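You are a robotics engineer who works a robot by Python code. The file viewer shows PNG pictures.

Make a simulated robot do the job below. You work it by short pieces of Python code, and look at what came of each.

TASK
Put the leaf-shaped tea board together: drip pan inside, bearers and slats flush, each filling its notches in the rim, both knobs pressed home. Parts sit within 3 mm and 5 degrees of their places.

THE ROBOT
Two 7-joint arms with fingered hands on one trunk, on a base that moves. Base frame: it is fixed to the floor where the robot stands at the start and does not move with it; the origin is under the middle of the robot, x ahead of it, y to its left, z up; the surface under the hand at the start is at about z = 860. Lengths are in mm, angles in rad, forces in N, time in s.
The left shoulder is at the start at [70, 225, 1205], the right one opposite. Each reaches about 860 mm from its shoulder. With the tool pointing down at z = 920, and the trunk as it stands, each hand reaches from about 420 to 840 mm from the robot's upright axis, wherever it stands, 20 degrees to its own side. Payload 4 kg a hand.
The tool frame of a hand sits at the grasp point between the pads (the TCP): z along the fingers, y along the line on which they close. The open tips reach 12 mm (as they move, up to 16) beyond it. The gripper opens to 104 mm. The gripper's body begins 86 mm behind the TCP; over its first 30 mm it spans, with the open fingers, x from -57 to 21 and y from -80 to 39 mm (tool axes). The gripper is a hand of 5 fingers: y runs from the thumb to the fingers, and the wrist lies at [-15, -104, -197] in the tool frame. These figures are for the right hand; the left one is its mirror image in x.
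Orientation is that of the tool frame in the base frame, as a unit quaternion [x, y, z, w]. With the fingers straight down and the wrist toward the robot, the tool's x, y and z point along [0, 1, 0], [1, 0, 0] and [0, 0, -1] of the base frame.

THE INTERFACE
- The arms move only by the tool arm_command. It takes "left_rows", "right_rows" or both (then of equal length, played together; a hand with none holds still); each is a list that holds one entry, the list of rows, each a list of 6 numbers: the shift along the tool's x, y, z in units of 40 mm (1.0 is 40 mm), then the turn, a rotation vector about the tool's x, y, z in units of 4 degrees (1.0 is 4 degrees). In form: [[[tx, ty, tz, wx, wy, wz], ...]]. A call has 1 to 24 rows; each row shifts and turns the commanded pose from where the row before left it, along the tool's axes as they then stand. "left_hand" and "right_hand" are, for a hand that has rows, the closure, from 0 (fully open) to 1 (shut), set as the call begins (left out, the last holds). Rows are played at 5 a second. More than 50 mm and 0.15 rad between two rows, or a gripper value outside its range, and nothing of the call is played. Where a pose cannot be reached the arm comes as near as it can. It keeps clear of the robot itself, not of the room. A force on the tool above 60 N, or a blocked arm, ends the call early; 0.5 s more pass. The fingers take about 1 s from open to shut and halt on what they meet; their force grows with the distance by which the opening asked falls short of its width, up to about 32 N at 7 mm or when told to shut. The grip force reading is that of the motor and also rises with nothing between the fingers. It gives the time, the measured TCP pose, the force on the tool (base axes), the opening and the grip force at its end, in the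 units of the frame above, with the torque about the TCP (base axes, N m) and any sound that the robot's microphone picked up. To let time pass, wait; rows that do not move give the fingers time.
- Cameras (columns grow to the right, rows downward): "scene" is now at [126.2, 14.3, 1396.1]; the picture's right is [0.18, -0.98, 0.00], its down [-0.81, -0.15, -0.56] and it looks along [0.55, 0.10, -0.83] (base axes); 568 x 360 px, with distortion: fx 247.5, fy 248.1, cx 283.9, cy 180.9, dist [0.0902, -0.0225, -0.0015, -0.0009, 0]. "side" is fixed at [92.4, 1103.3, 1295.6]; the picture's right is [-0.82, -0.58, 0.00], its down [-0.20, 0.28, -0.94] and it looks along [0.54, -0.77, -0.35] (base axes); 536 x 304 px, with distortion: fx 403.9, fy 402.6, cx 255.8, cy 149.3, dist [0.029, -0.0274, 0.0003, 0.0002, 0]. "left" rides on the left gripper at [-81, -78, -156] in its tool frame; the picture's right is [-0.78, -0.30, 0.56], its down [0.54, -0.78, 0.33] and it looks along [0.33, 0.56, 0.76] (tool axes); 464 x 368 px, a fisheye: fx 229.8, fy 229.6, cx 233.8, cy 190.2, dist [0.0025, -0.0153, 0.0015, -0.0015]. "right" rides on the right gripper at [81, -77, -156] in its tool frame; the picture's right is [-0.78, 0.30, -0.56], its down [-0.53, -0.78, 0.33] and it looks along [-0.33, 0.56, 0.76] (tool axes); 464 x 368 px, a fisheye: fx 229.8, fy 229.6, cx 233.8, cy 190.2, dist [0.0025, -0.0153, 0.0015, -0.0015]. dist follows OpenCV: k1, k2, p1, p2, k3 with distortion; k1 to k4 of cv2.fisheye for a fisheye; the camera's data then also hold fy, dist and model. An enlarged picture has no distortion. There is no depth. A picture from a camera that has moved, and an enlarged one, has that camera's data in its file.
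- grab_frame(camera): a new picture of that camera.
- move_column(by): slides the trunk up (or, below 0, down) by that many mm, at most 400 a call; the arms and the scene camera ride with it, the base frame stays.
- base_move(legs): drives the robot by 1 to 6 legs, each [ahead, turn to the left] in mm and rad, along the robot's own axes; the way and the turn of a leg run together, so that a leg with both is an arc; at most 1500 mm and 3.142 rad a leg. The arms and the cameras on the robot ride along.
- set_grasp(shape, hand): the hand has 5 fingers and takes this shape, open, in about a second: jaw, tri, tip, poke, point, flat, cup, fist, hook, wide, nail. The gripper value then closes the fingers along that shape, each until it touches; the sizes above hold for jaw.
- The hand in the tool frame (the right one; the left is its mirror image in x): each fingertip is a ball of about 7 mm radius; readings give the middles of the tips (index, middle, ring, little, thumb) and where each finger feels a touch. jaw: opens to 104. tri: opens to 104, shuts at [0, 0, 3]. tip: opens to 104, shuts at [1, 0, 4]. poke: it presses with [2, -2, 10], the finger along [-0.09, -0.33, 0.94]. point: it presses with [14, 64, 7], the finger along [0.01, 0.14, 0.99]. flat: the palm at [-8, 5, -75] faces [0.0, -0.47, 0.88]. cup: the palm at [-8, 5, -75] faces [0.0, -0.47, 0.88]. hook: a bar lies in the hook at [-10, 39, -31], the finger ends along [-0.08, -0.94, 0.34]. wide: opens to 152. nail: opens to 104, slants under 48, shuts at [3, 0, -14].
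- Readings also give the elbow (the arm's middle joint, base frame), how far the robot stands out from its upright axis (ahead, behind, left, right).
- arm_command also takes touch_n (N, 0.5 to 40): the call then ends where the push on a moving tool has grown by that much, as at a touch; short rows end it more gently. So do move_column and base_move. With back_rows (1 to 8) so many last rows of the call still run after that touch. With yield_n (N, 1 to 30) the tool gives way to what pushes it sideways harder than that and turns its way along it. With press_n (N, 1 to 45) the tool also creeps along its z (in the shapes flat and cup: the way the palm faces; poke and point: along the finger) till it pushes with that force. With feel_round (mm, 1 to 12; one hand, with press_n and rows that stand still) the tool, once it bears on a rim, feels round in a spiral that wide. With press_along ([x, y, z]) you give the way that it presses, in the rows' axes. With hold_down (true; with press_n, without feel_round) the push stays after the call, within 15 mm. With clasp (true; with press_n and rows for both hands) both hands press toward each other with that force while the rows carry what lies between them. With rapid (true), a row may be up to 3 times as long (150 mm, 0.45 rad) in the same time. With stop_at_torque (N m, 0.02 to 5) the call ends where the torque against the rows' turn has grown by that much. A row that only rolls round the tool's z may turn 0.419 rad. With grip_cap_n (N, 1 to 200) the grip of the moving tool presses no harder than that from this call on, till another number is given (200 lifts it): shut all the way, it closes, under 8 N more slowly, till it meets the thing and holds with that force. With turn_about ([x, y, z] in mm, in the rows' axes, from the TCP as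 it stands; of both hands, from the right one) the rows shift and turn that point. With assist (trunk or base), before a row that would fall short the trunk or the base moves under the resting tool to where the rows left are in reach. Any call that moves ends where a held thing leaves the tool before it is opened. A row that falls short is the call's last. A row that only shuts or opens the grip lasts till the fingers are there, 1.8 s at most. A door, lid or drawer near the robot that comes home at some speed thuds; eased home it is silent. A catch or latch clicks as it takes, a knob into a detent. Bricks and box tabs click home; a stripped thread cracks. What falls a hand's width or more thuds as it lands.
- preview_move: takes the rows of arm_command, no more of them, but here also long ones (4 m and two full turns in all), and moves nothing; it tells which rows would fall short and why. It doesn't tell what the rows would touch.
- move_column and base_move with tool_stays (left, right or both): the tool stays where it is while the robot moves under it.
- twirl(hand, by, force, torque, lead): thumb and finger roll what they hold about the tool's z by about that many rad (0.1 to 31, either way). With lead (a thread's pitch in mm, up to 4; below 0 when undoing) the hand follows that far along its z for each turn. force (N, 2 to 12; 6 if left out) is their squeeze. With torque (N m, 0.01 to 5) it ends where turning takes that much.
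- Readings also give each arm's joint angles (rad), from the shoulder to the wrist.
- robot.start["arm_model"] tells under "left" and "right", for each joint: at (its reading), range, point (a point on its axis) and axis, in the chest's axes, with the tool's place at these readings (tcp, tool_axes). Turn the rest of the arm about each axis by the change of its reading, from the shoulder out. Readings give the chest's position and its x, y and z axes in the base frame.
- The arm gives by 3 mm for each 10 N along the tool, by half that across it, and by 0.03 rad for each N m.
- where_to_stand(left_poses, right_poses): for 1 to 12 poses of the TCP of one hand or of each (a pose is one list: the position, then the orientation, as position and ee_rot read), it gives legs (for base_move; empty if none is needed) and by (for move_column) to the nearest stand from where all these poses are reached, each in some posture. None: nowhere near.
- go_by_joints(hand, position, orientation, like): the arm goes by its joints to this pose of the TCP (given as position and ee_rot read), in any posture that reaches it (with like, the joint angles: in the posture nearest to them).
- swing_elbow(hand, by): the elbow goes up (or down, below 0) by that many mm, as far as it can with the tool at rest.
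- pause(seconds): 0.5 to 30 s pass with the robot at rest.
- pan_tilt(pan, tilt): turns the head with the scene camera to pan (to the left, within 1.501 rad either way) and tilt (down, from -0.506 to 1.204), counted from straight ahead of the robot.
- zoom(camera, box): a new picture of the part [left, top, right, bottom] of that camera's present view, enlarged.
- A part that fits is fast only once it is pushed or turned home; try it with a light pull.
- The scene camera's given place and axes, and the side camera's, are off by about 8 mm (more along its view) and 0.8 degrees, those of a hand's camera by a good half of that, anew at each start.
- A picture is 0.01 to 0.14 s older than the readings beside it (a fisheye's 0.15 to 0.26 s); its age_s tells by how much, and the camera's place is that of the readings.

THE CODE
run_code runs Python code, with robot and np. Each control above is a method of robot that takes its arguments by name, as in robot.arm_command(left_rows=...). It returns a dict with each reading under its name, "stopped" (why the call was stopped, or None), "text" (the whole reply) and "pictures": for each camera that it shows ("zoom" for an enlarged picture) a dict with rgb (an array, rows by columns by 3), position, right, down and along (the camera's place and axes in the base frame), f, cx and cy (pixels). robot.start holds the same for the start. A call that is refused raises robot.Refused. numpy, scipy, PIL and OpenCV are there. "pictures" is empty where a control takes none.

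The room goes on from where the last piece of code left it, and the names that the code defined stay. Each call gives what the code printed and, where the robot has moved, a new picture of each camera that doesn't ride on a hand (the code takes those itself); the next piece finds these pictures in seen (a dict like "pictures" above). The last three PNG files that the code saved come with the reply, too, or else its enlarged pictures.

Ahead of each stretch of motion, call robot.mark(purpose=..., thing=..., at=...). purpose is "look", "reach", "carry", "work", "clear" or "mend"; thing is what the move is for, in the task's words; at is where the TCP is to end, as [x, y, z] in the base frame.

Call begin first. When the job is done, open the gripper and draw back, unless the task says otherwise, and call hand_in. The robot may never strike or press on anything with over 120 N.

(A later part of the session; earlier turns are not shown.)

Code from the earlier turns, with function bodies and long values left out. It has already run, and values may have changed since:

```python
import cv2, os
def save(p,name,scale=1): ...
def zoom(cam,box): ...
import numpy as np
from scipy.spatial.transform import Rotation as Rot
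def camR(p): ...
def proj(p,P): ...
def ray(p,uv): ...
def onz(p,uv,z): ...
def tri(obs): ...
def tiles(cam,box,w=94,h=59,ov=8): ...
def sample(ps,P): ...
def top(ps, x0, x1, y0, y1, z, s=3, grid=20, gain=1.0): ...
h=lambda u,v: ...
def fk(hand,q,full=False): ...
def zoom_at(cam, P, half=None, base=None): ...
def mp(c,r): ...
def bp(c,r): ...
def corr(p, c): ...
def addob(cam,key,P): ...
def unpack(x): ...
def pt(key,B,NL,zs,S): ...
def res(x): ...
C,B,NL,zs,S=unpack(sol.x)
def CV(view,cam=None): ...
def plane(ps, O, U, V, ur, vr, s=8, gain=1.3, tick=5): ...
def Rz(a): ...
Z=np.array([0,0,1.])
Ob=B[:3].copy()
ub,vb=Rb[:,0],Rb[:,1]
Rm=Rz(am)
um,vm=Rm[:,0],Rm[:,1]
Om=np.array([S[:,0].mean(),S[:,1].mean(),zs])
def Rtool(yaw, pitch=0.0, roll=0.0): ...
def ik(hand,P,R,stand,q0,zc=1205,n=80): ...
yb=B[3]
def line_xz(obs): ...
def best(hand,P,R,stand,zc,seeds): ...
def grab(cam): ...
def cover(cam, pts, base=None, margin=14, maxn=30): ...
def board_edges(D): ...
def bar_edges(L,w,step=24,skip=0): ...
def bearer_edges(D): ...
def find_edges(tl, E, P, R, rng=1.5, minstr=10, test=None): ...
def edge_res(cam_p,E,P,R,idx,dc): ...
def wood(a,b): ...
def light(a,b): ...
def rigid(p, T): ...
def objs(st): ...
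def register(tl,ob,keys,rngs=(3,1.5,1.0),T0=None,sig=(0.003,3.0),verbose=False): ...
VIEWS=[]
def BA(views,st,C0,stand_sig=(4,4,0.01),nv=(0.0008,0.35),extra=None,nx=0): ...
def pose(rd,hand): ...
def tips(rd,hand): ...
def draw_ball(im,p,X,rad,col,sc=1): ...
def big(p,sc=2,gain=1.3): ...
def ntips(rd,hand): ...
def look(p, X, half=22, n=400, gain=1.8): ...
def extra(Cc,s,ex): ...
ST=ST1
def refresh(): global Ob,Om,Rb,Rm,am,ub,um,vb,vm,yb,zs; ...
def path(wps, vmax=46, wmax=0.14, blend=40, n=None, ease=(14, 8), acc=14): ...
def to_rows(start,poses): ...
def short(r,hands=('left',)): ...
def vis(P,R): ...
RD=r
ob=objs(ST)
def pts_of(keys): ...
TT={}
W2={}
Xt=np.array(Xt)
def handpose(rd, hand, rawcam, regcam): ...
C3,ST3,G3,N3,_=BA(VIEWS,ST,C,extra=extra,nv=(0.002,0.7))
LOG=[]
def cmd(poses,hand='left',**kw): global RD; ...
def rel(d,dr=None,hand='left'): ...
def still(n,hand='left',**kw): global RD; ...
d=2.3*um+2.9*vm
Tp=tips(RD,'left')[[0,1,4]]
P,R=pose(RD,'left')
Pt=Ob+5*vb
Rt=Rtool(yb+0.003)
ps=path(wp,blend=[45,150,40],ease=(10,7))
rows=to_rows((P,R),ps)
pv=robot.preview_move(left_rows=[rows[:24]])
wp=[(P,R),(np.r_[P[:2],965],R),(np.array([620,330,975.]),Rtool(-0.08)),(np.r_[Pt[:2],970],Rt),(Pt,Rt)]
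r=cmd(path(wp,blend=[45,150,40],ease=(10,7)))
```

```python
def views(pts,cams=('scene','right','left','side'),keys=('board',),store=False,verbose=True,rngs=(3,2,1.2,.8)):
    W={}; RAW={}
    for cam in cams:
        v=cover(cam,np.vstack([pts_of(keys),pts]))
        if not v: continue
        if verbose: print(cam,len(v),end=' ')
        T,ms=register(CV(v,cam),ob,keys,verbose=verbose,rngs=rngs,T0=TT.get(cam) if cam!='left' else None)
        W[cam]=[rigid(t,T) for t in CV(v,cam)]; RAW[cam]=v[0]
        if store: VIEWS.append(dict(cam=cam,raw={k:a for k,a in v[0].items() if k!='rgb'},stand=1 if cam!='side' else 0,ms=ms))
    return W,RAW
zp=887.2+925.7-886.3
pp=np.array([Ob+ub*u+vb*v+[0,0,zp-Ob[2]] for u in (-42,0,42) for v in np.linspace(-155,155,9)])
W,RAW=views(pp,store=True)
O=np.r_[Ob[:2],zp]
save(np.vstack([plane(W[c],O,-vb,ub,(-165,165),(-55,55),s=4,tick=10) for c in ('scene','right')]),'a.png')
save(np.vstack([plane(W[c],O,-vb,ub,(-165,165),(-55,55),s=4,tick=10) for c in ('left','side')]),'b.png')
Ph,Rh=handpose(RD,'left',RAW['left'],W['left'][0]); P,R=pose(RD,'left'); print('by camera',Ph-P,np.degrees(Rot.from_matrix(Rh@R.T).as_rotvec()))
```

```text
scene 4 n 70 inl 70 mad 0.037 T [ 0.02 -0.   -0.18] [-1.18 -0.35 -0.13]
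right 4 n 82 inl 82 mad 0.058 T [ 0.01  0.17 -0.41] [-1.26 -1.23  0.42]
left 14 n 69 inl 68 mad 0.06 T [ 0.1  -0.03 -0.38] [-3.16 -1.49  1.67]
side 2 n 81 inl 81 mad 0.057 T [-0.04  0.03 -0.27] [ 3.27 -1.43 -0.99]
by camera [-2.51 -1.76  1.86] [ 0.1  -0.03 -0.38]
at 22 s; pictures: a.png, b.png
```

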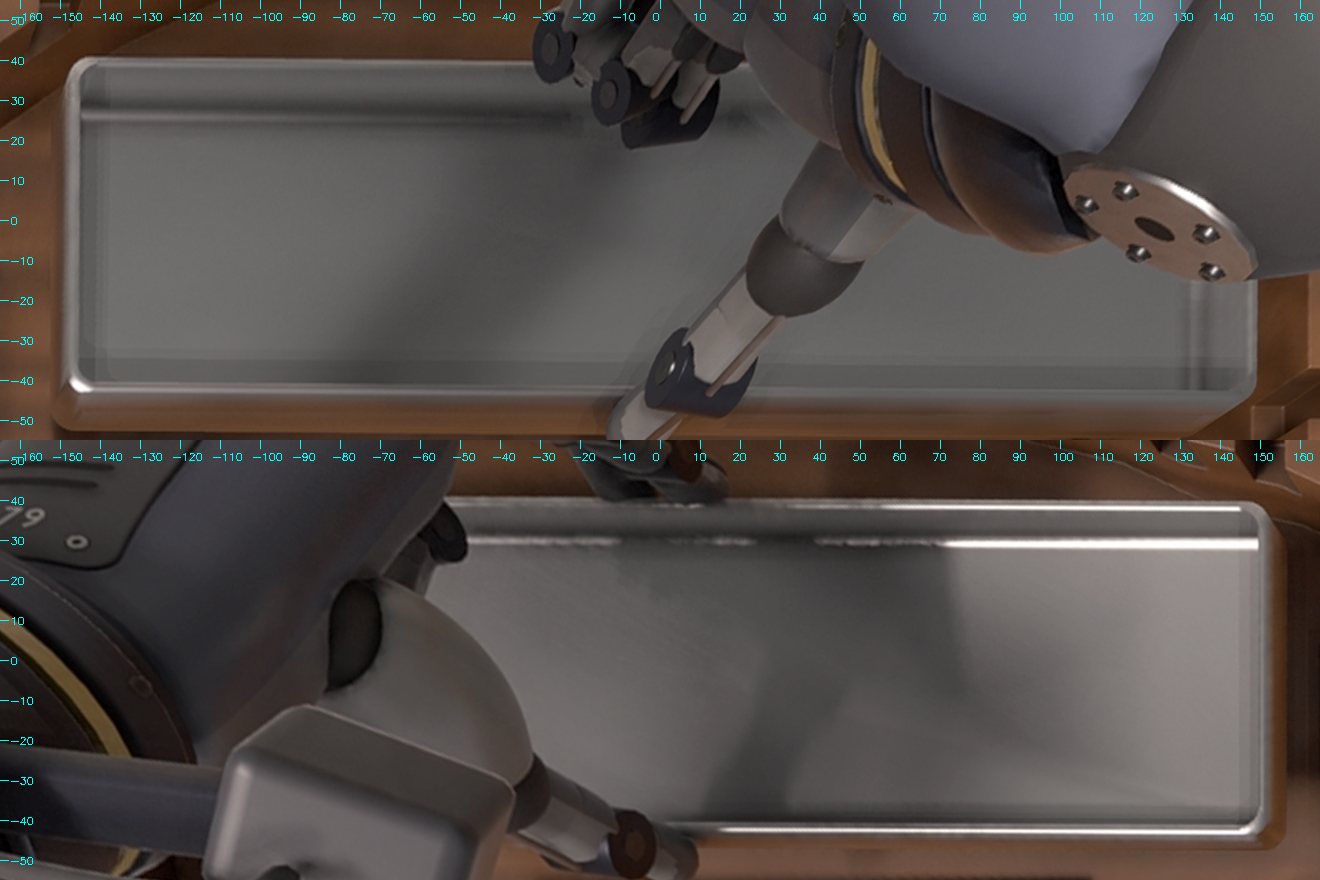

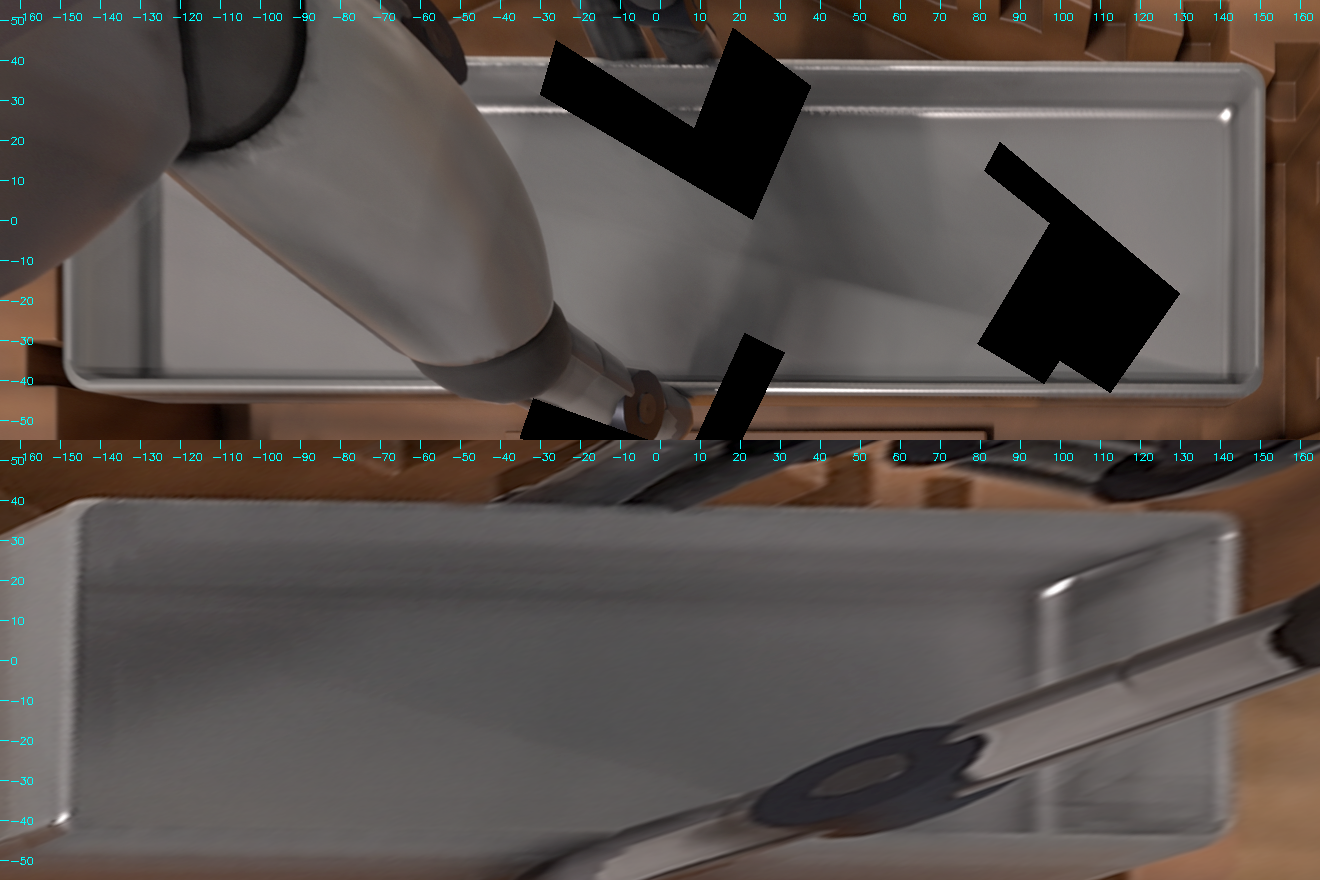

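```python
d=1.5*ub+1.3*vb; w=-0.005*ub+0.001*Z
r=cmd([rel(d*min(1,z/10)+[0,0,-z],w*min(1,z/10)) for z in (5,10,15,20,25,30,34,37,39,40.5)],touch_n=4)
```

```text
t 24.6 left P [503.  -91.3 887.9] yaw -0.56 z [0.007, -0.01, -1.0] F [0.0, 0.0, -0.2] T [0.07, -0.07, 0.0] w 80.5 g 20.5 q [1.391, 0.188, -1.73, 1.585, 0.815, -1.7, 2.089]
    ['left_touch: [[-10.0, 43.2, 4.7], [10.1, 44.1, 4.7], -, -, [-0.5, -41.4, 3.0]]', "left joints allow a turn about the tool's z of: [1.571, -1.396]"]
at 25 s; pictures: scene, side
```

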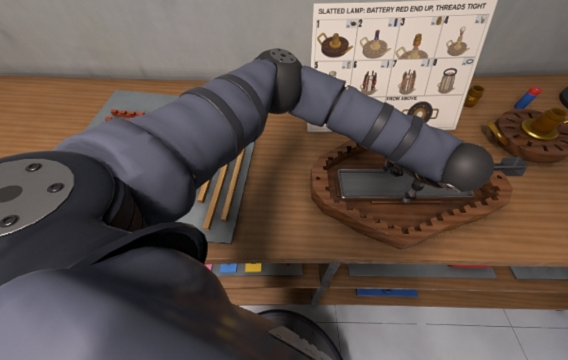

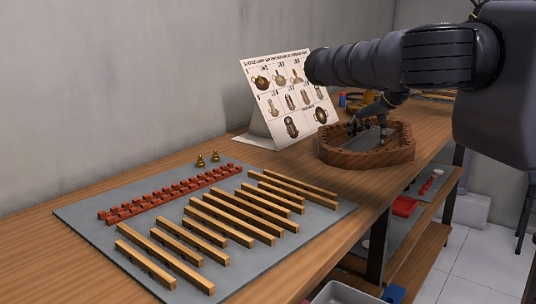

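```python
zp=Ob[2]-38+18
pp=np.array([Ob+ub*u+vb*v+[0,0,zp-Ob[2]] for u in (-50,0,50) for v in np.linspace(-158,158,11)])
W,RAW=views(pp,store=True)
O=np.r_[Ob[:2],zp]
save(np.vstack([plane(W[c],O,-vb,ub,(-165,165),(-62,55),s=4,tick=10) for c in ('scene','right')]),'a.png')
save(np.vstack([plane(W[c],O,-vb,ub,(-165,165),(-62,55),s=4,tick=10) for c in ('left','side')]),'b.png')
Ph0,Rh0=Ph,Rh
Ph,Rh=handpose(RD,'left',RAW['left'],W['left'][0]); P,R=pose(RD,'left'); print('by camera',Ph-P,np.degrees(Rot.from_matrix(Rh@R.T).as_rotvec()),'moved',Ph-Ph0,np.degrees(Rot.from_matrix(Rh@Rh0.T).as_rotvec()))
print(RD['text'])
```

```text
scene 4 n 61 inl 61 mad 0.035 T [ 0.04  0.01 -0.18] [-1.06 -0.71 -0.18]
right 4 n 87 inl 87 mad 0.061 T [ 0.07  0.18 -0.43] [-1.47 -2.25 -0.24]
left 17 n 63 inl 59 mad 0.05 T [ 0.02  0.09 -0.48] [-2.58 -2.71  0.01]
side 2 n 83 inl 83 mad 0.059 T [-0.07  0.02 -0.29] [ 3.47 -1.24 -1.69]
by camera [-2.13 -3.32 -0.08] [ 0.02  0.09 -0.48] moved [  1.38   1.54 -39.74] [-0.57 -0.04  0.47]
clock: 24.6
left_position: [503.0, -91.3, 887.9]
left_ee_rot: [0.711, 0.704, -0.001, 0.006]
left_contact_force: [0.0, 0.0, -0.2]
left_ft_torque: [0.07, -0.07, 0.0]
left_grip_width: 80.5
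left_gripper_force: 20.5
left_shape: tri
left_fingertips: [[-9.4, 47.0, 5.1], [9.1, 48.1, 4.4], [25.3, -5.2, -64.3], [37.8, -5.5, -70.4], [0.0, -45.9, 3.8]]
left_touch: [[-10.0, 43.2, 4.7], [10.1, 44.1, 4.7], -, -, [-0.5, -41.4, 3.0]]
left_joint angles: [1.391, 0.188, -1.73, 1.585, 0.815, -1.7, 2.089]
left_elbow: [529.6, 202.0, 1145.1]
right_position: [378.7, -355.2, 1122.3]
right_ee_rot: [0.891, 0.294, 0.211, -0.275]
right_contact_force: [0.1, 0.1, 0.0]
right_ft_torque: [-0.02, 0.01, -0.01]
right_grip_width: 103.7
right_gripper_force: 0.0
right_shape: jaw
right_fingertips: [[5.9, 58.0, 2.9], [-10.6, 58.9, 4.0], [-28.2, 58.7, -0.3], [-43.2, 57.1, -18.7], [0.3, -59.0, 2.2]]
right_joint angles: [1.297, 0.88, -0.81, 1.408, -1.634, 1.515, -2.232]
right_elbow: [-4.6, -322.7, 1157.5]
left joints allow a turn about the tool's z of: [1.571, -1.396]
trunk travel left (down, up): [-700.0, 240.0]
robot x, y, heading: [54.9, 226.4, -0.656]
stands out: [687.0, 270.0, 329.0, 546.0]
chest position: [54.3, 226.7, 1206.5]
chest axes: [[0.7946, -0.6071, 0.0001], [0.6071, 0.7946, 0.0001], [-0.0001, 0.0, 1.0]]
head pan, tilt: [0.649, 0.972]
at 25 s; pictures: a.png, b.png
```

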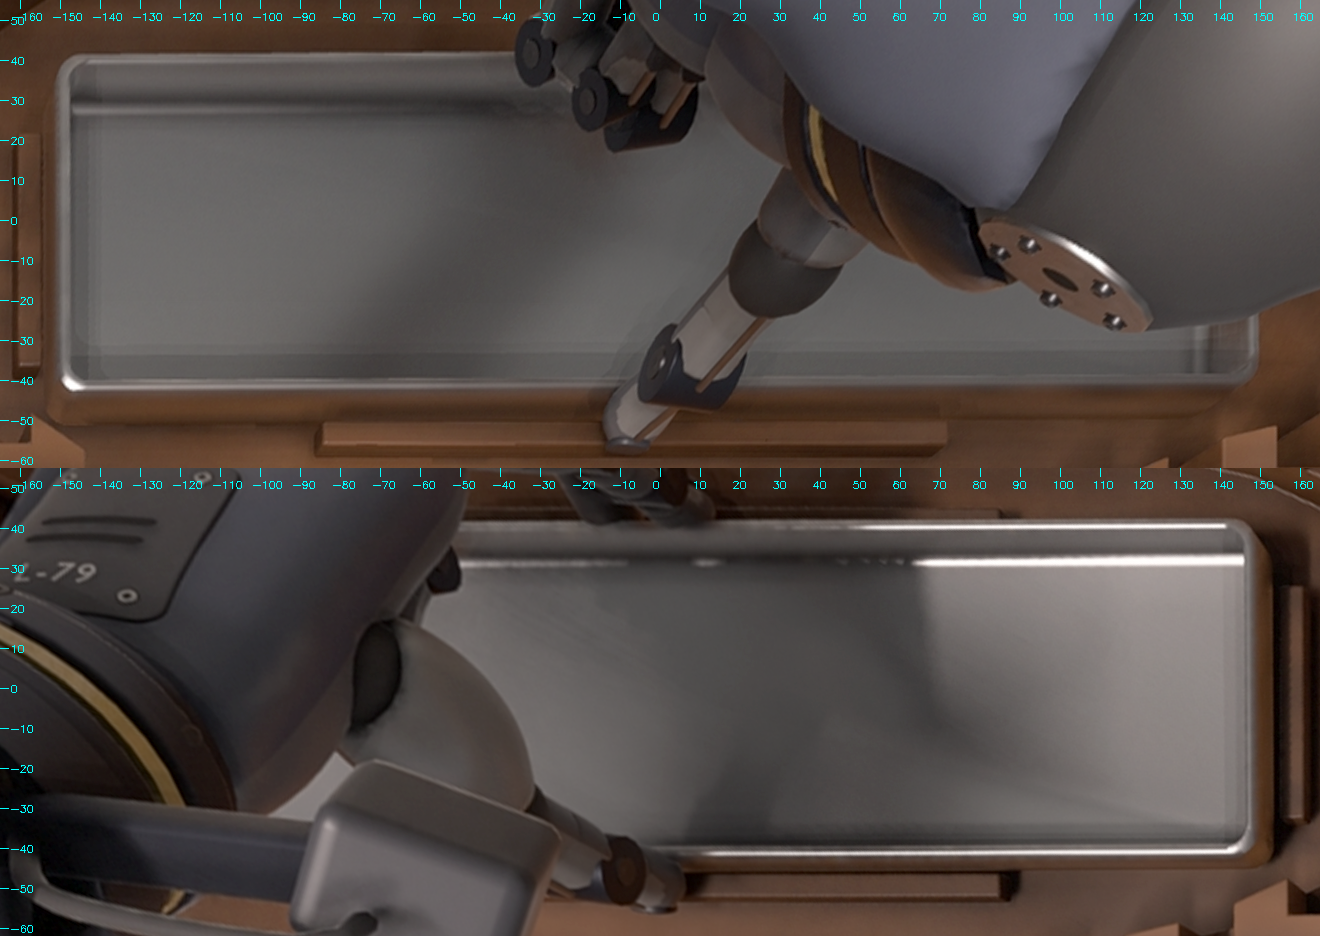

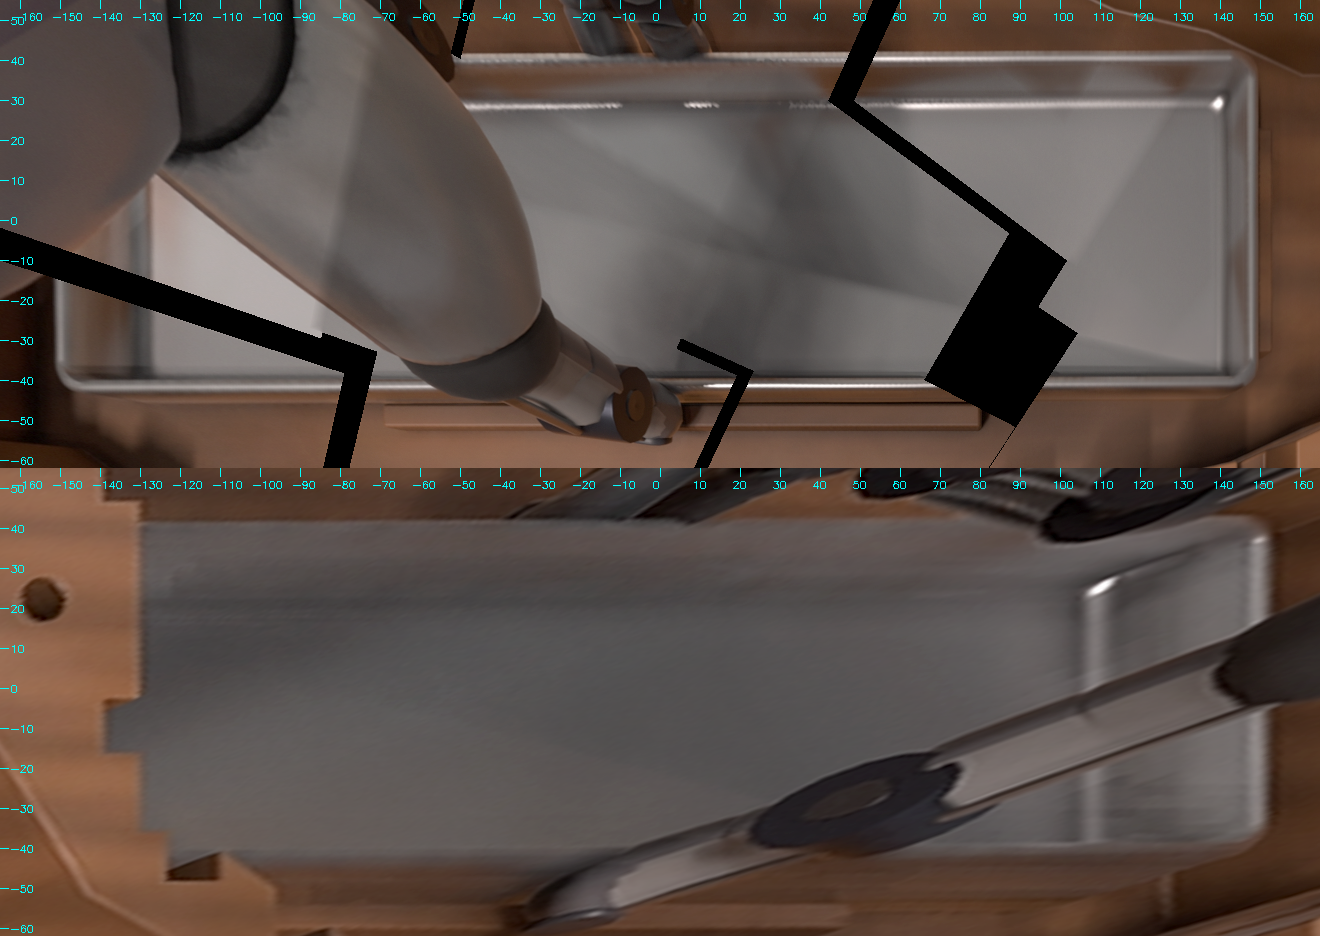

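```python
Cn,STn,Gn,Nn,_=BA(VIEWS,ST,C3,extra=extra,nv=(0.0015,0.9),stand_sig=(6,6,0.02))
for v,n in zip(VIEWS,Nn): print(v['cam'],v['stand'],np.degrees(n[:3]),n[3:])
```

```text
cost 198.8230432999547 prior [3.8, 0.8, 5.7, 4.0, 0.0, 96.5, 0.7, 18.8]
scene [0.05 0.56 0.94] [-0.33  6.17  3.93]
side [-0.06 -0.1  -0.39] [ 3.53 -1.32  1.17]
left [-0.05 -0.1   0.28] [ 4.71 -4.46 -6.4 ]
right [-0.31 -0.01 -0.17] [ 6.05 -1.53  0.39]
G [-0.7  -0.22] -0.1054365713982961 B [502.27 -97.05 905.8 ] -1.0620751865512748 sd [0.45 0.37 0.56] 0.045740486459136996 zs 884.7961825559496
{'nw': 13.06, 'nl': 1.79, 'sw': 11.84, 'sl': -0.2, 'sh': 15.6, 'bn': 190.62, 'bl': 379.72}
scene 0 [-0.01 -0.    0.07] [ 0.17  0.46 -0.01]
side 0 [ 0.03 -0.02 -0.01] [-0.14  0.19  0.53]
left 0 [-0.03  0.06  0.03] [0.06 0.03 0.42]
right 0 [-0.06  0.03 -0.08] [-0.2  -0.43 -0.32]
scene 1 [-0.02 -0.   -0.04] [ 0.01 -0.37 -0.04]
left 1 [-0.02 -0.15  0.38] [2.49 1.3  0.05]
right 1 [0.11 0.   0.35] [ 0.14  1.96 -0.39]
scene 1 [-0.    0.01 -0.05] [-0.33 -0.21 -0.05]
side 0 [-0.   -0.02 -0.01] [0.02 0.36 0.15]
left 1 [-0.06  0.04 -0.14] [-0.9  -0.25 -0.77]
right 1 [-0.04 -0.08  0.12] [-0.36  0.26 -0.49]
scene 1 [ 0.    0.01 -0.03] [-0.22 -0.14 -0.04]
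right 1 [ 0.02  0.11 -0.16] [ 0.28 -0.38  0.15]
left 1 [ 0.08 -0.02 -0.09] [-0.62  0.06  1.74]
side 0 [-0.01  0.02  0.01] [ 0.06 -0.4  -0.16]
scene 1 [ 0.01  0.02 -0.04] [-0.12 -0.41 -0.15]
right 1 [ 0.03  0.12 -0.19] [-0.04 -1.07 -0.14]
left 1 [ 0.01  0.06 -0.16] [-0.23 -1.22  0.02]
side 0 [-0.02  0.01  0.01] [ 0.   -0.21 -0.49]
at 25 s; pictures: none, as the robot has not moved
```

```python
C=Cn; ST=STn; refresh(); ob=objs(ST); TT={}
W,RAW=views(np.zeros((0,3)),cams=('left',))
CMD={'left':handpose(RD,'left',RAW['left'],W['left'][0]),'right':pose(RD,'right')}
print(CMD['left'][0],pose(RD,'left')[0])
def play(poses,hand='left',quiet=False,**kw):
    # rows are counted from my own record of the commanded pose
    global RD
    out=None; poses=list(poses)
    while poses:
        k=len(poses) if len(poses)<=24 else min(24,(len(poses)+1)//2)
        r0=pose(RD,hand); c0=CMD[hand]
        out=robot.arm_command(**{hand+'_rows':[to_rows(c0,poses[:k])]},**kw); RD=out; LOG.append(out)
        if out['stopped']:
            r1=pose(RD,hand); CMD[hand]=(c0[0]+r1[0]-r0[0],r1[1]@r0[1].T@c0[1]); break
        CMD[hand]=poses[k-1]; poses=poses[k:]
    if not quiet: short(out,(hand,))
    return out
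def off(d,w=None,hand='left'):
    P,R=CMD[hand]; return P+np.asarray(d,float),(R if w is None else Rot.from_rotvec(w).as_matrix()@R)
def mark(p,t,at): robot.mark(purpose=p,thing=t,at=[round(float(v),1) for v in at])
def clo(w): return float(1-w/104.)
def err(hand='left',Wl=None,raw=None):
    P,R=pose(RD,hand); Pc,Rc=CMD[hand]; s='read-cmd %s %s'%(P-Pc,np.degrees(Rot.from_matrix(R@Rc.T).as_rotvec()))
    if Wl is not None:
        Ph,Rh=handpose(RD,hand,raw,Wl[0]); s+='  cam-cmd %s %s'%(Ph-Pc,np.degrees(Rot.from_matrix(Rh@Rc.T).as_rotvec()))
    print(s)
mark('clear','drip pan',CMD['left'][0]+[0,0,45])
r=play([off([0,0,0]),off([0,0,2]),off([0,0,14]),off([0,0,38])],left_hand=clo(93))
Pb=np.r_[ST['BR'][0,:2],zs+16]; Rg=Rtool(ST['BR'][0,2]-np.pi/2)
mark('reach','bearer',Pb-[0,0,19])
P,R=CMD['left']
r=play(path([(P,R),(P+[0,10,40],R),(np.array([600,300,975.]),Rtool(-0.08)),(Pb+[0,0,50],Rg),(Pb,Rg)],blend=[35,150,40],ease=(24,7)),left_hand=clo(18))
print(r['left_fingertips']); err()
```

```text
left 9 n 63 inl 60 mad 0.05 T [ 0.01  0.06 -0.18] [-0.2  -1.2   0.01]
[502.91 -92.73 887.85] [503.  -91.3 887.9]
t 26.5 left P [501.8 -91.7 922.6] yaw -0.81 z [0.003, -0.009, -1.0] F [0.0, -0.2, -0.4] T [0.02, 0.01, 0.0] w 93.8 g 0.1 q [1.459, 0.202, -1.695, 1.632, 0.881, -1.747, 2.073]
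    ["left joints allow a turn about the tool's z of: [4.363, -1.396]"]
t 30.5 left P [722.3 503.3 898.6] yaw -7.54 z [-0.006, 0.0, -1.0] F [0.6, -0.1, 0.1] T [-0.03, -0.03, 0.0] w 19.0 g 0.0 q [1.517, 1.915, -1.873, 1.822, 1.082, -0.675, 0.693]
    ["left joints allow a turn about the tool's z of: [0.175, -2.618]"]
[[-8.2, 15.4, 2.5], [8.6, 16.8, 4.0], [25.1, -7.4, -55.5], [36.1, -8.1, -61.4], [0.2, -15.5, 2.9]]
read-cmd [ 3.68 -0.53 -2.2 ] [ 0.02  0.32 -0.08]
at 30 s; pictures: scene, side, 306_zoom.png, 307_zoom.png, 308_zoom.png
```

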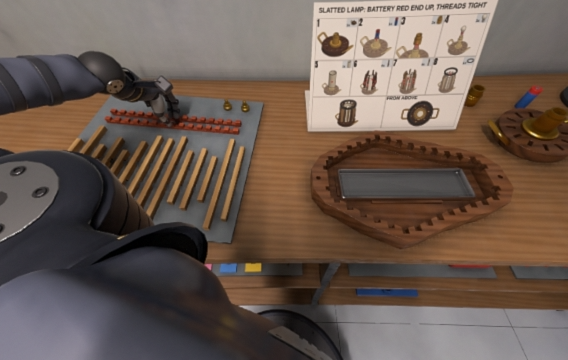

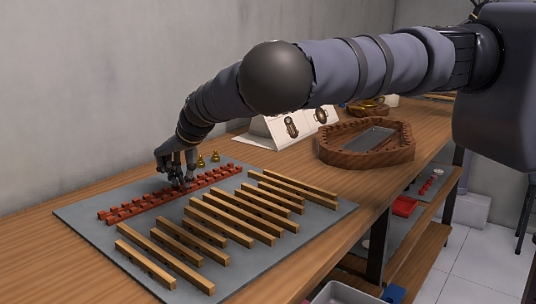

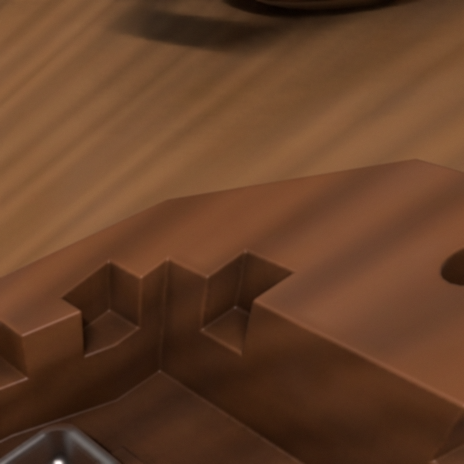

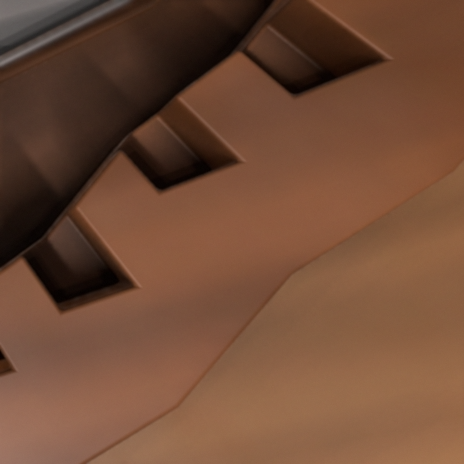

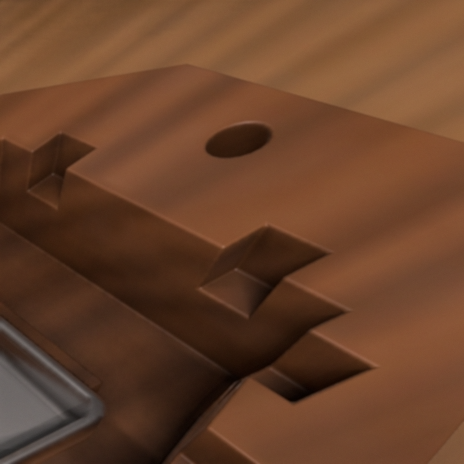

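```python
Tp=tips(RD,'left')[[0,1,4]]
W,RAW=views(Tp,cams=('scene','side','left'),keys=('B0','B1','e','f','g','h','i'),rngs=(4,3,2,1.2,.8),store=True)
err('left',W['left'],RAW['left'])
Ph,Rh=handpose(RD,'left',RAW['left'],W['left'][0]); Tq=np.array(RD['left_fingertips'])[[0,1,4]]@Rh.T+Ph
ims=[]
for cam in ('scene','side','left'):
    row=[]
    for X in Tq:
        im,U,V=look(W[cam],X,half=17.5,n=350); cv2.circle(im,(175,175),70,(255,0,0),1); row.append(im)
    ims.append(np.hstack(row))
save(np.vstack(ims),'a.png'); print('tips in mat frame',(Tq-Om)@Rm); print((ST['BR'][:,:2]-Om[:2])@Rm[:2,:2])
save(zoom_at('side',Tq.mean(0)+[0,0,15]),'b.png',2)
```

```text
scene 4 n 153 inl 153 mad 0.052 T [ 0.01 -0.01 -0.06] [-0.54 -0.05 -0.3 ]
side 4 n 171 inl 171 mad 0.048 T [ 0.02 -0.03 -0.13] [0.77 0.29 0.42]
left 11 n 103 inl 103 mad 0.062 T [-0.13  0.02 -0.21] [ 0.57 -0.48  2.72]
read-cmd [ 3.68 -0.53 -2.2 ] [ 0.02  0.32 -0.08]  cam-cmd [ 4.49 -1.71  0.32] [-0.11  0.34 -0.29]
tips in mat frame [[189.94  -9.4   13.76]
 [191.42   7.39  12.21]
 [159.08  -0.84  13.51]]
[[169.92   0.  ]
 [201.92   0.02]]
at 30 s; pictures: a.png, b.png
```

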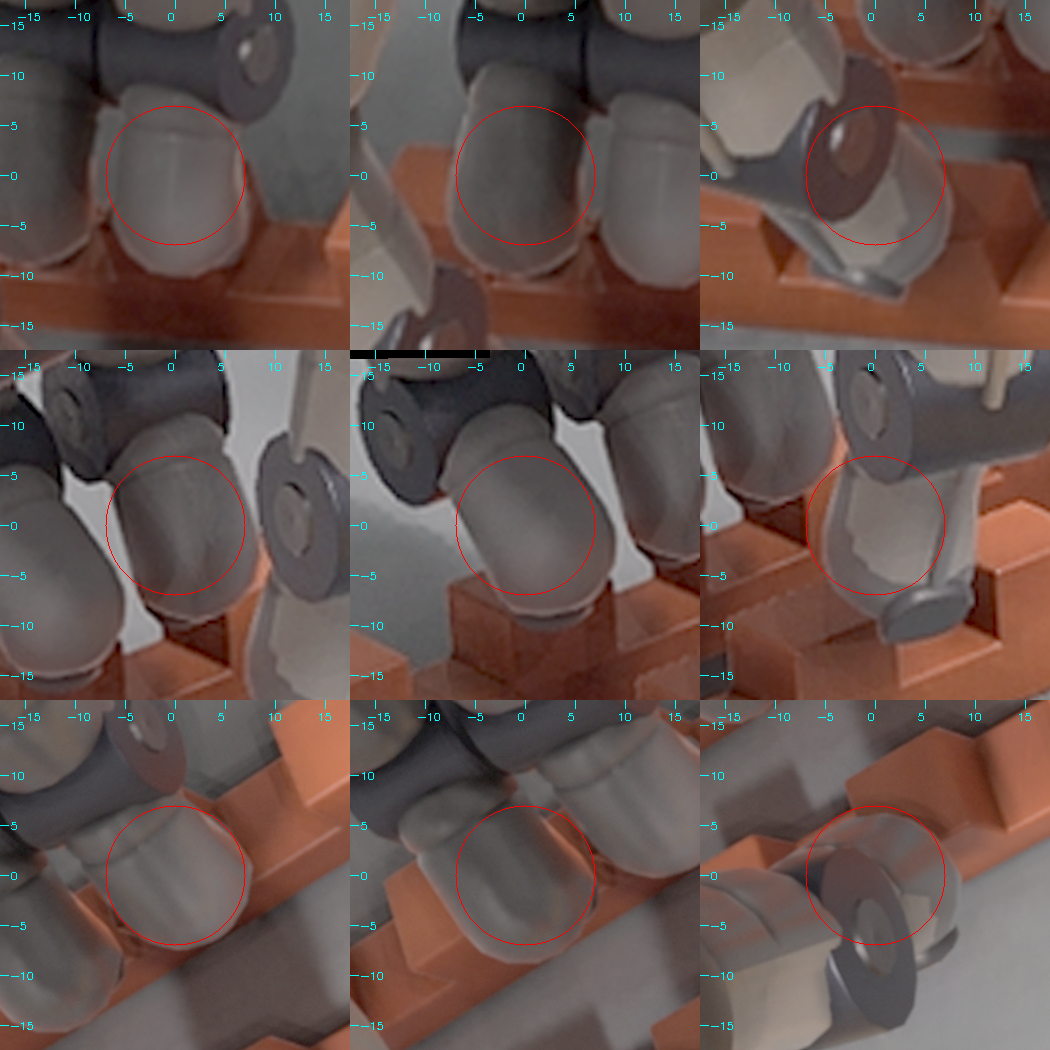

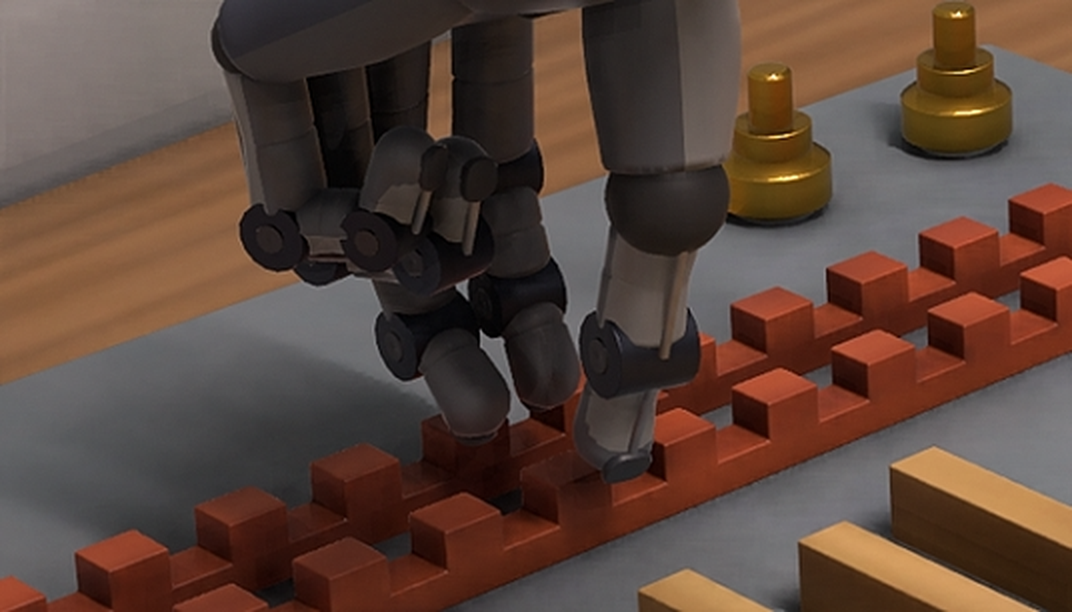

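```python
for v in VIEWS:
    if v['cam']=='left':
        p=v['raw']; best_=min([robot.start]+[dict(left_position=[661.6,375.8,1146.3],left_ee_rot=[0.896,0.444,0.001,-0.001]),dict(left_position=[823.0,553.5,919.7],left_ee_rot=[0.753,0.658,0,-0.001])]+LOG,key=lambda rd:np.linalg.norm(pose(rd,'left')[1].T@(p['position']-pose(rd,'left')[0])-[-81,-78,-156]))
        P,R=pose(best_,'left'); print(R.T@(p['position']-P),np.round((camR(p)@R).ravel(),4).tolist())
def tri_off(W,X,offs):
    obs=[]
    for cam,o in offs.items():
        _,U,V=look(W[cam],X,n=20); obs.append((W[cam][0],proj(W[cam][0],X+o[0]*U+o[1]*V)))
    return tri(obs)
Xt2=[]
for X,o in zip(Tq,[dict(scene=(.4,-3.2),side=(1.8,-2.9),left=(.8,-.7)),dict(scene=(-.8,-3.4),side=(2.3,-2.3),left=(.2,-1.9)),dict(scene=(.3,-3),side=(2.2,-2),left=(1,-1))]):
    Y,e=tri_off(W,X,o); Xt2.append(Y); print(Y-X,np.round(e,2),(Y-Om)@Rm)
Xt2=np.array(Xt2); print('minus reading',Xt2-Tp)
Y,e=tri_off(W,Tq[0],dict(scene=(8.3,12.2),left=(-2.5,15))); print('index barrel end',(Y-Xt2[0])@Rm,e)
Y,e=tri_off(W,Tq[2],dict(scene=(-2.5,3.5),left=(-.5,-5.5))); print('thumb barrel end',(Y-Xt2[2])@Rm,e)
Y,e=tri_off(W,Tq[2],dict(scene=(-1.3,-10.7),side=(5.2,-9),left=(4.5,-7.5))); print('thumb nail centre',(Y-Xt2[2])@Rm,e)
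```

```text
[ -80.32  -76.98 -154.1 ] [-0.7752, -0.2976, 0.5572, 0.5362, -0.7764, 0.3313, 0.334, 0.5556, 0.7614]
[ -80.27  -78.73 -155.84] [-0.7772, -0.2982, 0.5541, 0.5362, -0.7747, 0.3351, 0.3294, 0.5575, 0.762]
[ -79.92  -76.38 -156.89] [-0.776, -0.2979, 0.5559, 0.5357, -0.7764, 0.3319, 0.3328, 0.5554, 0.7621]
[ -80.67  -77.46 -154.72] [-0.7763, -0.2973, 0.5559, 0.5355, -0.7763, 0.3326, 0.3326, 0.5559, 0.7618]
[ -79.52  -78.33 -154.68] [-0.7758, -0.2993, 0.5555, 0.537, -0.7754, 0.3322, 0.3313, 0.556, 0.7622]
[ -81.16  -77.81 -156.83] [-0.776, -0.2958, 0.5571, 0.5341, -0.778, 0.3308, 0.3356, 0.5542, 0.7617]
[-1.13 -0.09 -2.53] [0.55 0.84 1.32] [188.83  -9.63  11.23]
[-2.64  0.49 -1.28] [0.69 0.78 1.41] [188.74   7.54  10.92]
[-1.8  -0.32 -1.71] [0.53 0.59 1.03] [157.34  -1.39  11.8 ]
minus reading [[-0.36 -1.32  0.01]
 [-1.8  -0.76  1.22]
 [-0.98 -1.44  0.81]]
index barrel end [13.5  -5.71  8.62] [np.float64(0.19057301104707394), np.float64(0.19057301104711183)]
thumb barrel end [-8.23 -5.28 16.15] [np.float64(0.33957233642188844), np.float64(0.33957233642187096)]
thumb nail centre [-5.85  1.26 -5.36] [np.float64(0.5624953395701222), np.float64(0.5758977565018658), np.float64(1.0832980003418775)]
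at 30 s; pictures: none, as the robot has not moved
```

```python
def orth(M):
    u,s,vt=np.linalg.svd(M); return u@vt
Rnom=orth(np.array([[-0.7761,-0.2978,0.5559],[0.5358,-0.7762,0.3323],[0.3326,0.5557,0.7619]]))
Rct=Rot.from_rotvec(C['left'][:3]).as_matrix().T@Rnom   # rows: camera axes in the tool frame
est=[]
for camp,X,ft in ((W2['left'][0],Xt,np.array([[-8.6,51.6,3.8],[8.7,51.8,4.5],[-0.3,-52.7,3.6]])),(W['left'][0],Xt2,np.array(RD['left_fingertips'])[[0,1,4]])):
    Rh=camR(camp).T@Rct; e=ft-(X-camp['position'])@Rh; est.append(e); print(e)
MOUNT={'left':(np.vstack(est).mean(0),Rct)}; print(MOUNT['left'][0], np.array([-80.6,-77.6,-155.7])+C['left'][3:]@Rnom)
def handpose(rd,hand,raw,camp):
    t,Rc=MOUNT[hand]; Rh=camR(camp).T@Rc; return camp['position']-Rh@t,Rh
err('left',W['left'],RAW['left'])
def resync(Wl,hand='left',wrot=0.5):
    # put my record of the commanded pose on the measured one (turns only in part, for the backlash)
    Ph,Rh=handpose(RD,hand,None,Wl[0]); Rc=CMD[hand][1]
    CMD[hand]=(Ph,Rot.from_rotvec(wrot*Rot.from_matrix(Rh@Rc.T).as_rotvec()).as_matrix()@Rc); return Ph,Rh
Ph,Rh=resync(W['left'],wrot=0.8)
w=Rot.from_matrix(Rg@Rh.T).as_rotvec(); print(np.degrees(w))
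d=-4.4*um+1.2*vm
r=play([off(d*.8+[0,0,-1.5],w*.8)]+[off(d+[0,0,-z],w) for z in (5,10,14,16.6)],touch_n=4); err()
```

```text
[[ -87.5   -78.   -159.43]
 [ -88.38  -78.41 -158.8 ]
 [ -88.    -78.11 -158.94]]
[[ -88.53  -78.53 -163.18]
 [ -88.9   -77.01 -161.97]
 [ -88.31  -77.92 -162.4 ]]
[ -88.27  -78.   -160.79] [ -88.77  -79.1  -159.44]
read-cmd [ 3.68 -0.53 -2.2 ] [ 0.02  0.32 -0.08]  cam-cmd [ 2.78 -2.03  0.21] [-0.    0.36 -0.12]
[ 0.   -0.36  0.12]
t 32.3 left P [716.5 506.4 885. ] yaw -7.54 z [0.006, -0.0, -1.0] F [0.7, 0.1, 0.6] T [0.03, 0.0, 0.03] w 19.1 g 0.1 q [1.506, 1.918, -1.915, 1.827, 1.025, -0.627, 0.744]
STOPPED: stopped in row 5 (left hand): the force on the tool changed by as much as was asked; the commanded pose now lies on the row's line, as far along as the tool got
    ['left_touch: [-, [3.9, 30.8, 1.2], -, -, -]', "left joints allow a turn about the tool's z of: [0.175, -2.618]", "stopped in row 5 (left hand): the force on the tool changed by as much as was asked; the commanded pose now lies on the row's line, as far along as the tool got"]
read-cmd [ 0.9   1.5  -2.41] [0.02 0.03 0.02]
at 32 s; pictures: scene, side
```

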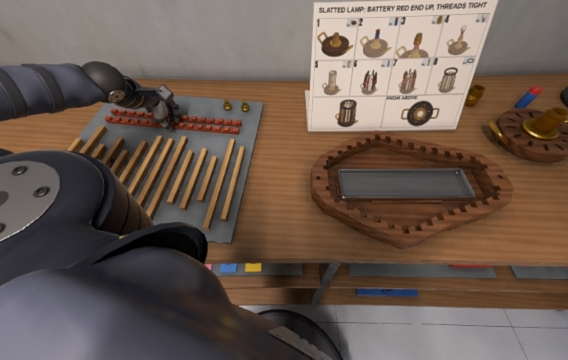

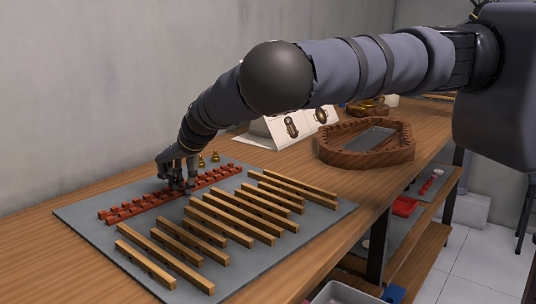

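```python
Tp=tips(RD,'left')[[0,1,4]]
W,RAW=views(Tp,cams=('scene','side','left'),keys=('B0','B1','e','f','g','h','i'),rngs=(4,3,2,1.2,.8),store=True)
err('left',W['left'],RAW['left']); Ph,Rh=handpose(RD,'left',None,W['left'][0]); print('TCP in mat frame',(Ph-Om)@Rm, RAW['left']['age_s'],RAW['scene']['age_s'])
Tq=np.array(RD['left_fingertips'])[[0,1,4]]@Rh.T+Ph; print((Tq-Om)@Rm)
ims=[]
for cam in ('scene','side','left'):
    row=[]
    for X in Tq:
        im,U,V=look(W[cam],X,half=17.5,n=350); cv2.circle(im,(175,175),70,(255,0,0),1); row.append(im)
    ims.append(np.hstack(row))
save(np.vstack(ims),'a.png')
```

```text
scene 4 n 150 inl 125 mad 0.08 T [ 0.06  0.03 -0.01] [ 0.34 -0.56 -0.57]
side 4 n 167 inl 155 mad 0.089 T [ 0.04 -0.02 -0.1 ] [ 0.57 -0.08  0.66]
left 12 n 91 inl 77 mad 0.096 T [ 0.05  0.07 -0.04] [ 0.35  0.66 -0.24]
read-cmd [ 0.9   1.5  -2.41] [0.02 0.03 0.02]  cam-cmd [ 0.7   0.28 -4.14] [0.19 0.24 0.13]
TCP in mat frame [167.45   1.04  -1.52] 0.22 0.095
[[182.86  -7.15  -4.02]
 [184.25   9.66  -5.47]
 [150.35   1.14  -4.75]]
at 32 s; pictures: a.png
```

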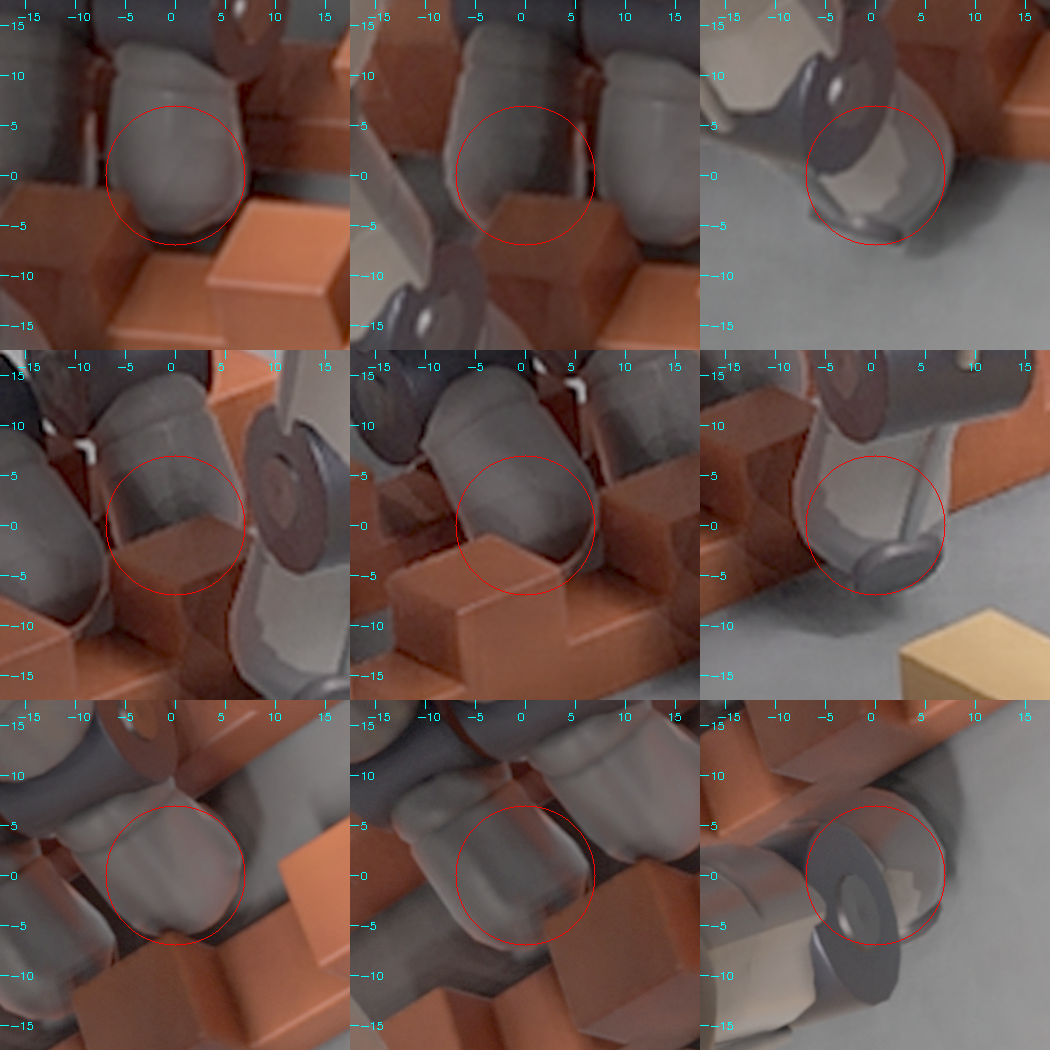

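```python
MOUNT['left']=(np.array([-88.2,-78.4,-159.2]),Rct)
VIEWS=VIEWS[:-6]
resync(W['left'],wrot=0.5)
r=play([off([0,0,0])]*2,left_hand=1.0,grip_cap_n=14); print(r['left_fingertips'])
save(zoom_at('side',CMD['left'][0]),'b.png',2); save(zoom_at('left',CMD['left'][0]),'a.png',2)
```

```text
t 34.0 left P [716.7 506.3 884.5] yaw -7.54 z [0.004, 0.001, -1.0] F [-0.7, -0.5, -0.1] T [0.01, 0.02, 0.02] w 6.4 g 12.0 q [1.506, 1.916, -1.915, 1.826, 1.026, -0.627, 0.744]
    ['left_mean force: [0.33, 0.0, 0.25]', 'left_touch: [[-8.0, 6.2, 4.1], [4.7, 5.5, 3.7], -, -, [0.4, -6.2, 2.8]]', 'right_mean force: [-0.03, -0.06, -0.12]', "left joints allow a turn about the tool's z of: [0.175, -2.618]"]
[[-9.3, 11.0, 4.2], [8.7, 10.5, 4.6], [24.5, -6.7, -63.3], [36.6, -7.6, -67.7], [0.2, -11.0, 3.1]]
at 34 s; pictures: scene, side, b.png, a.png
```

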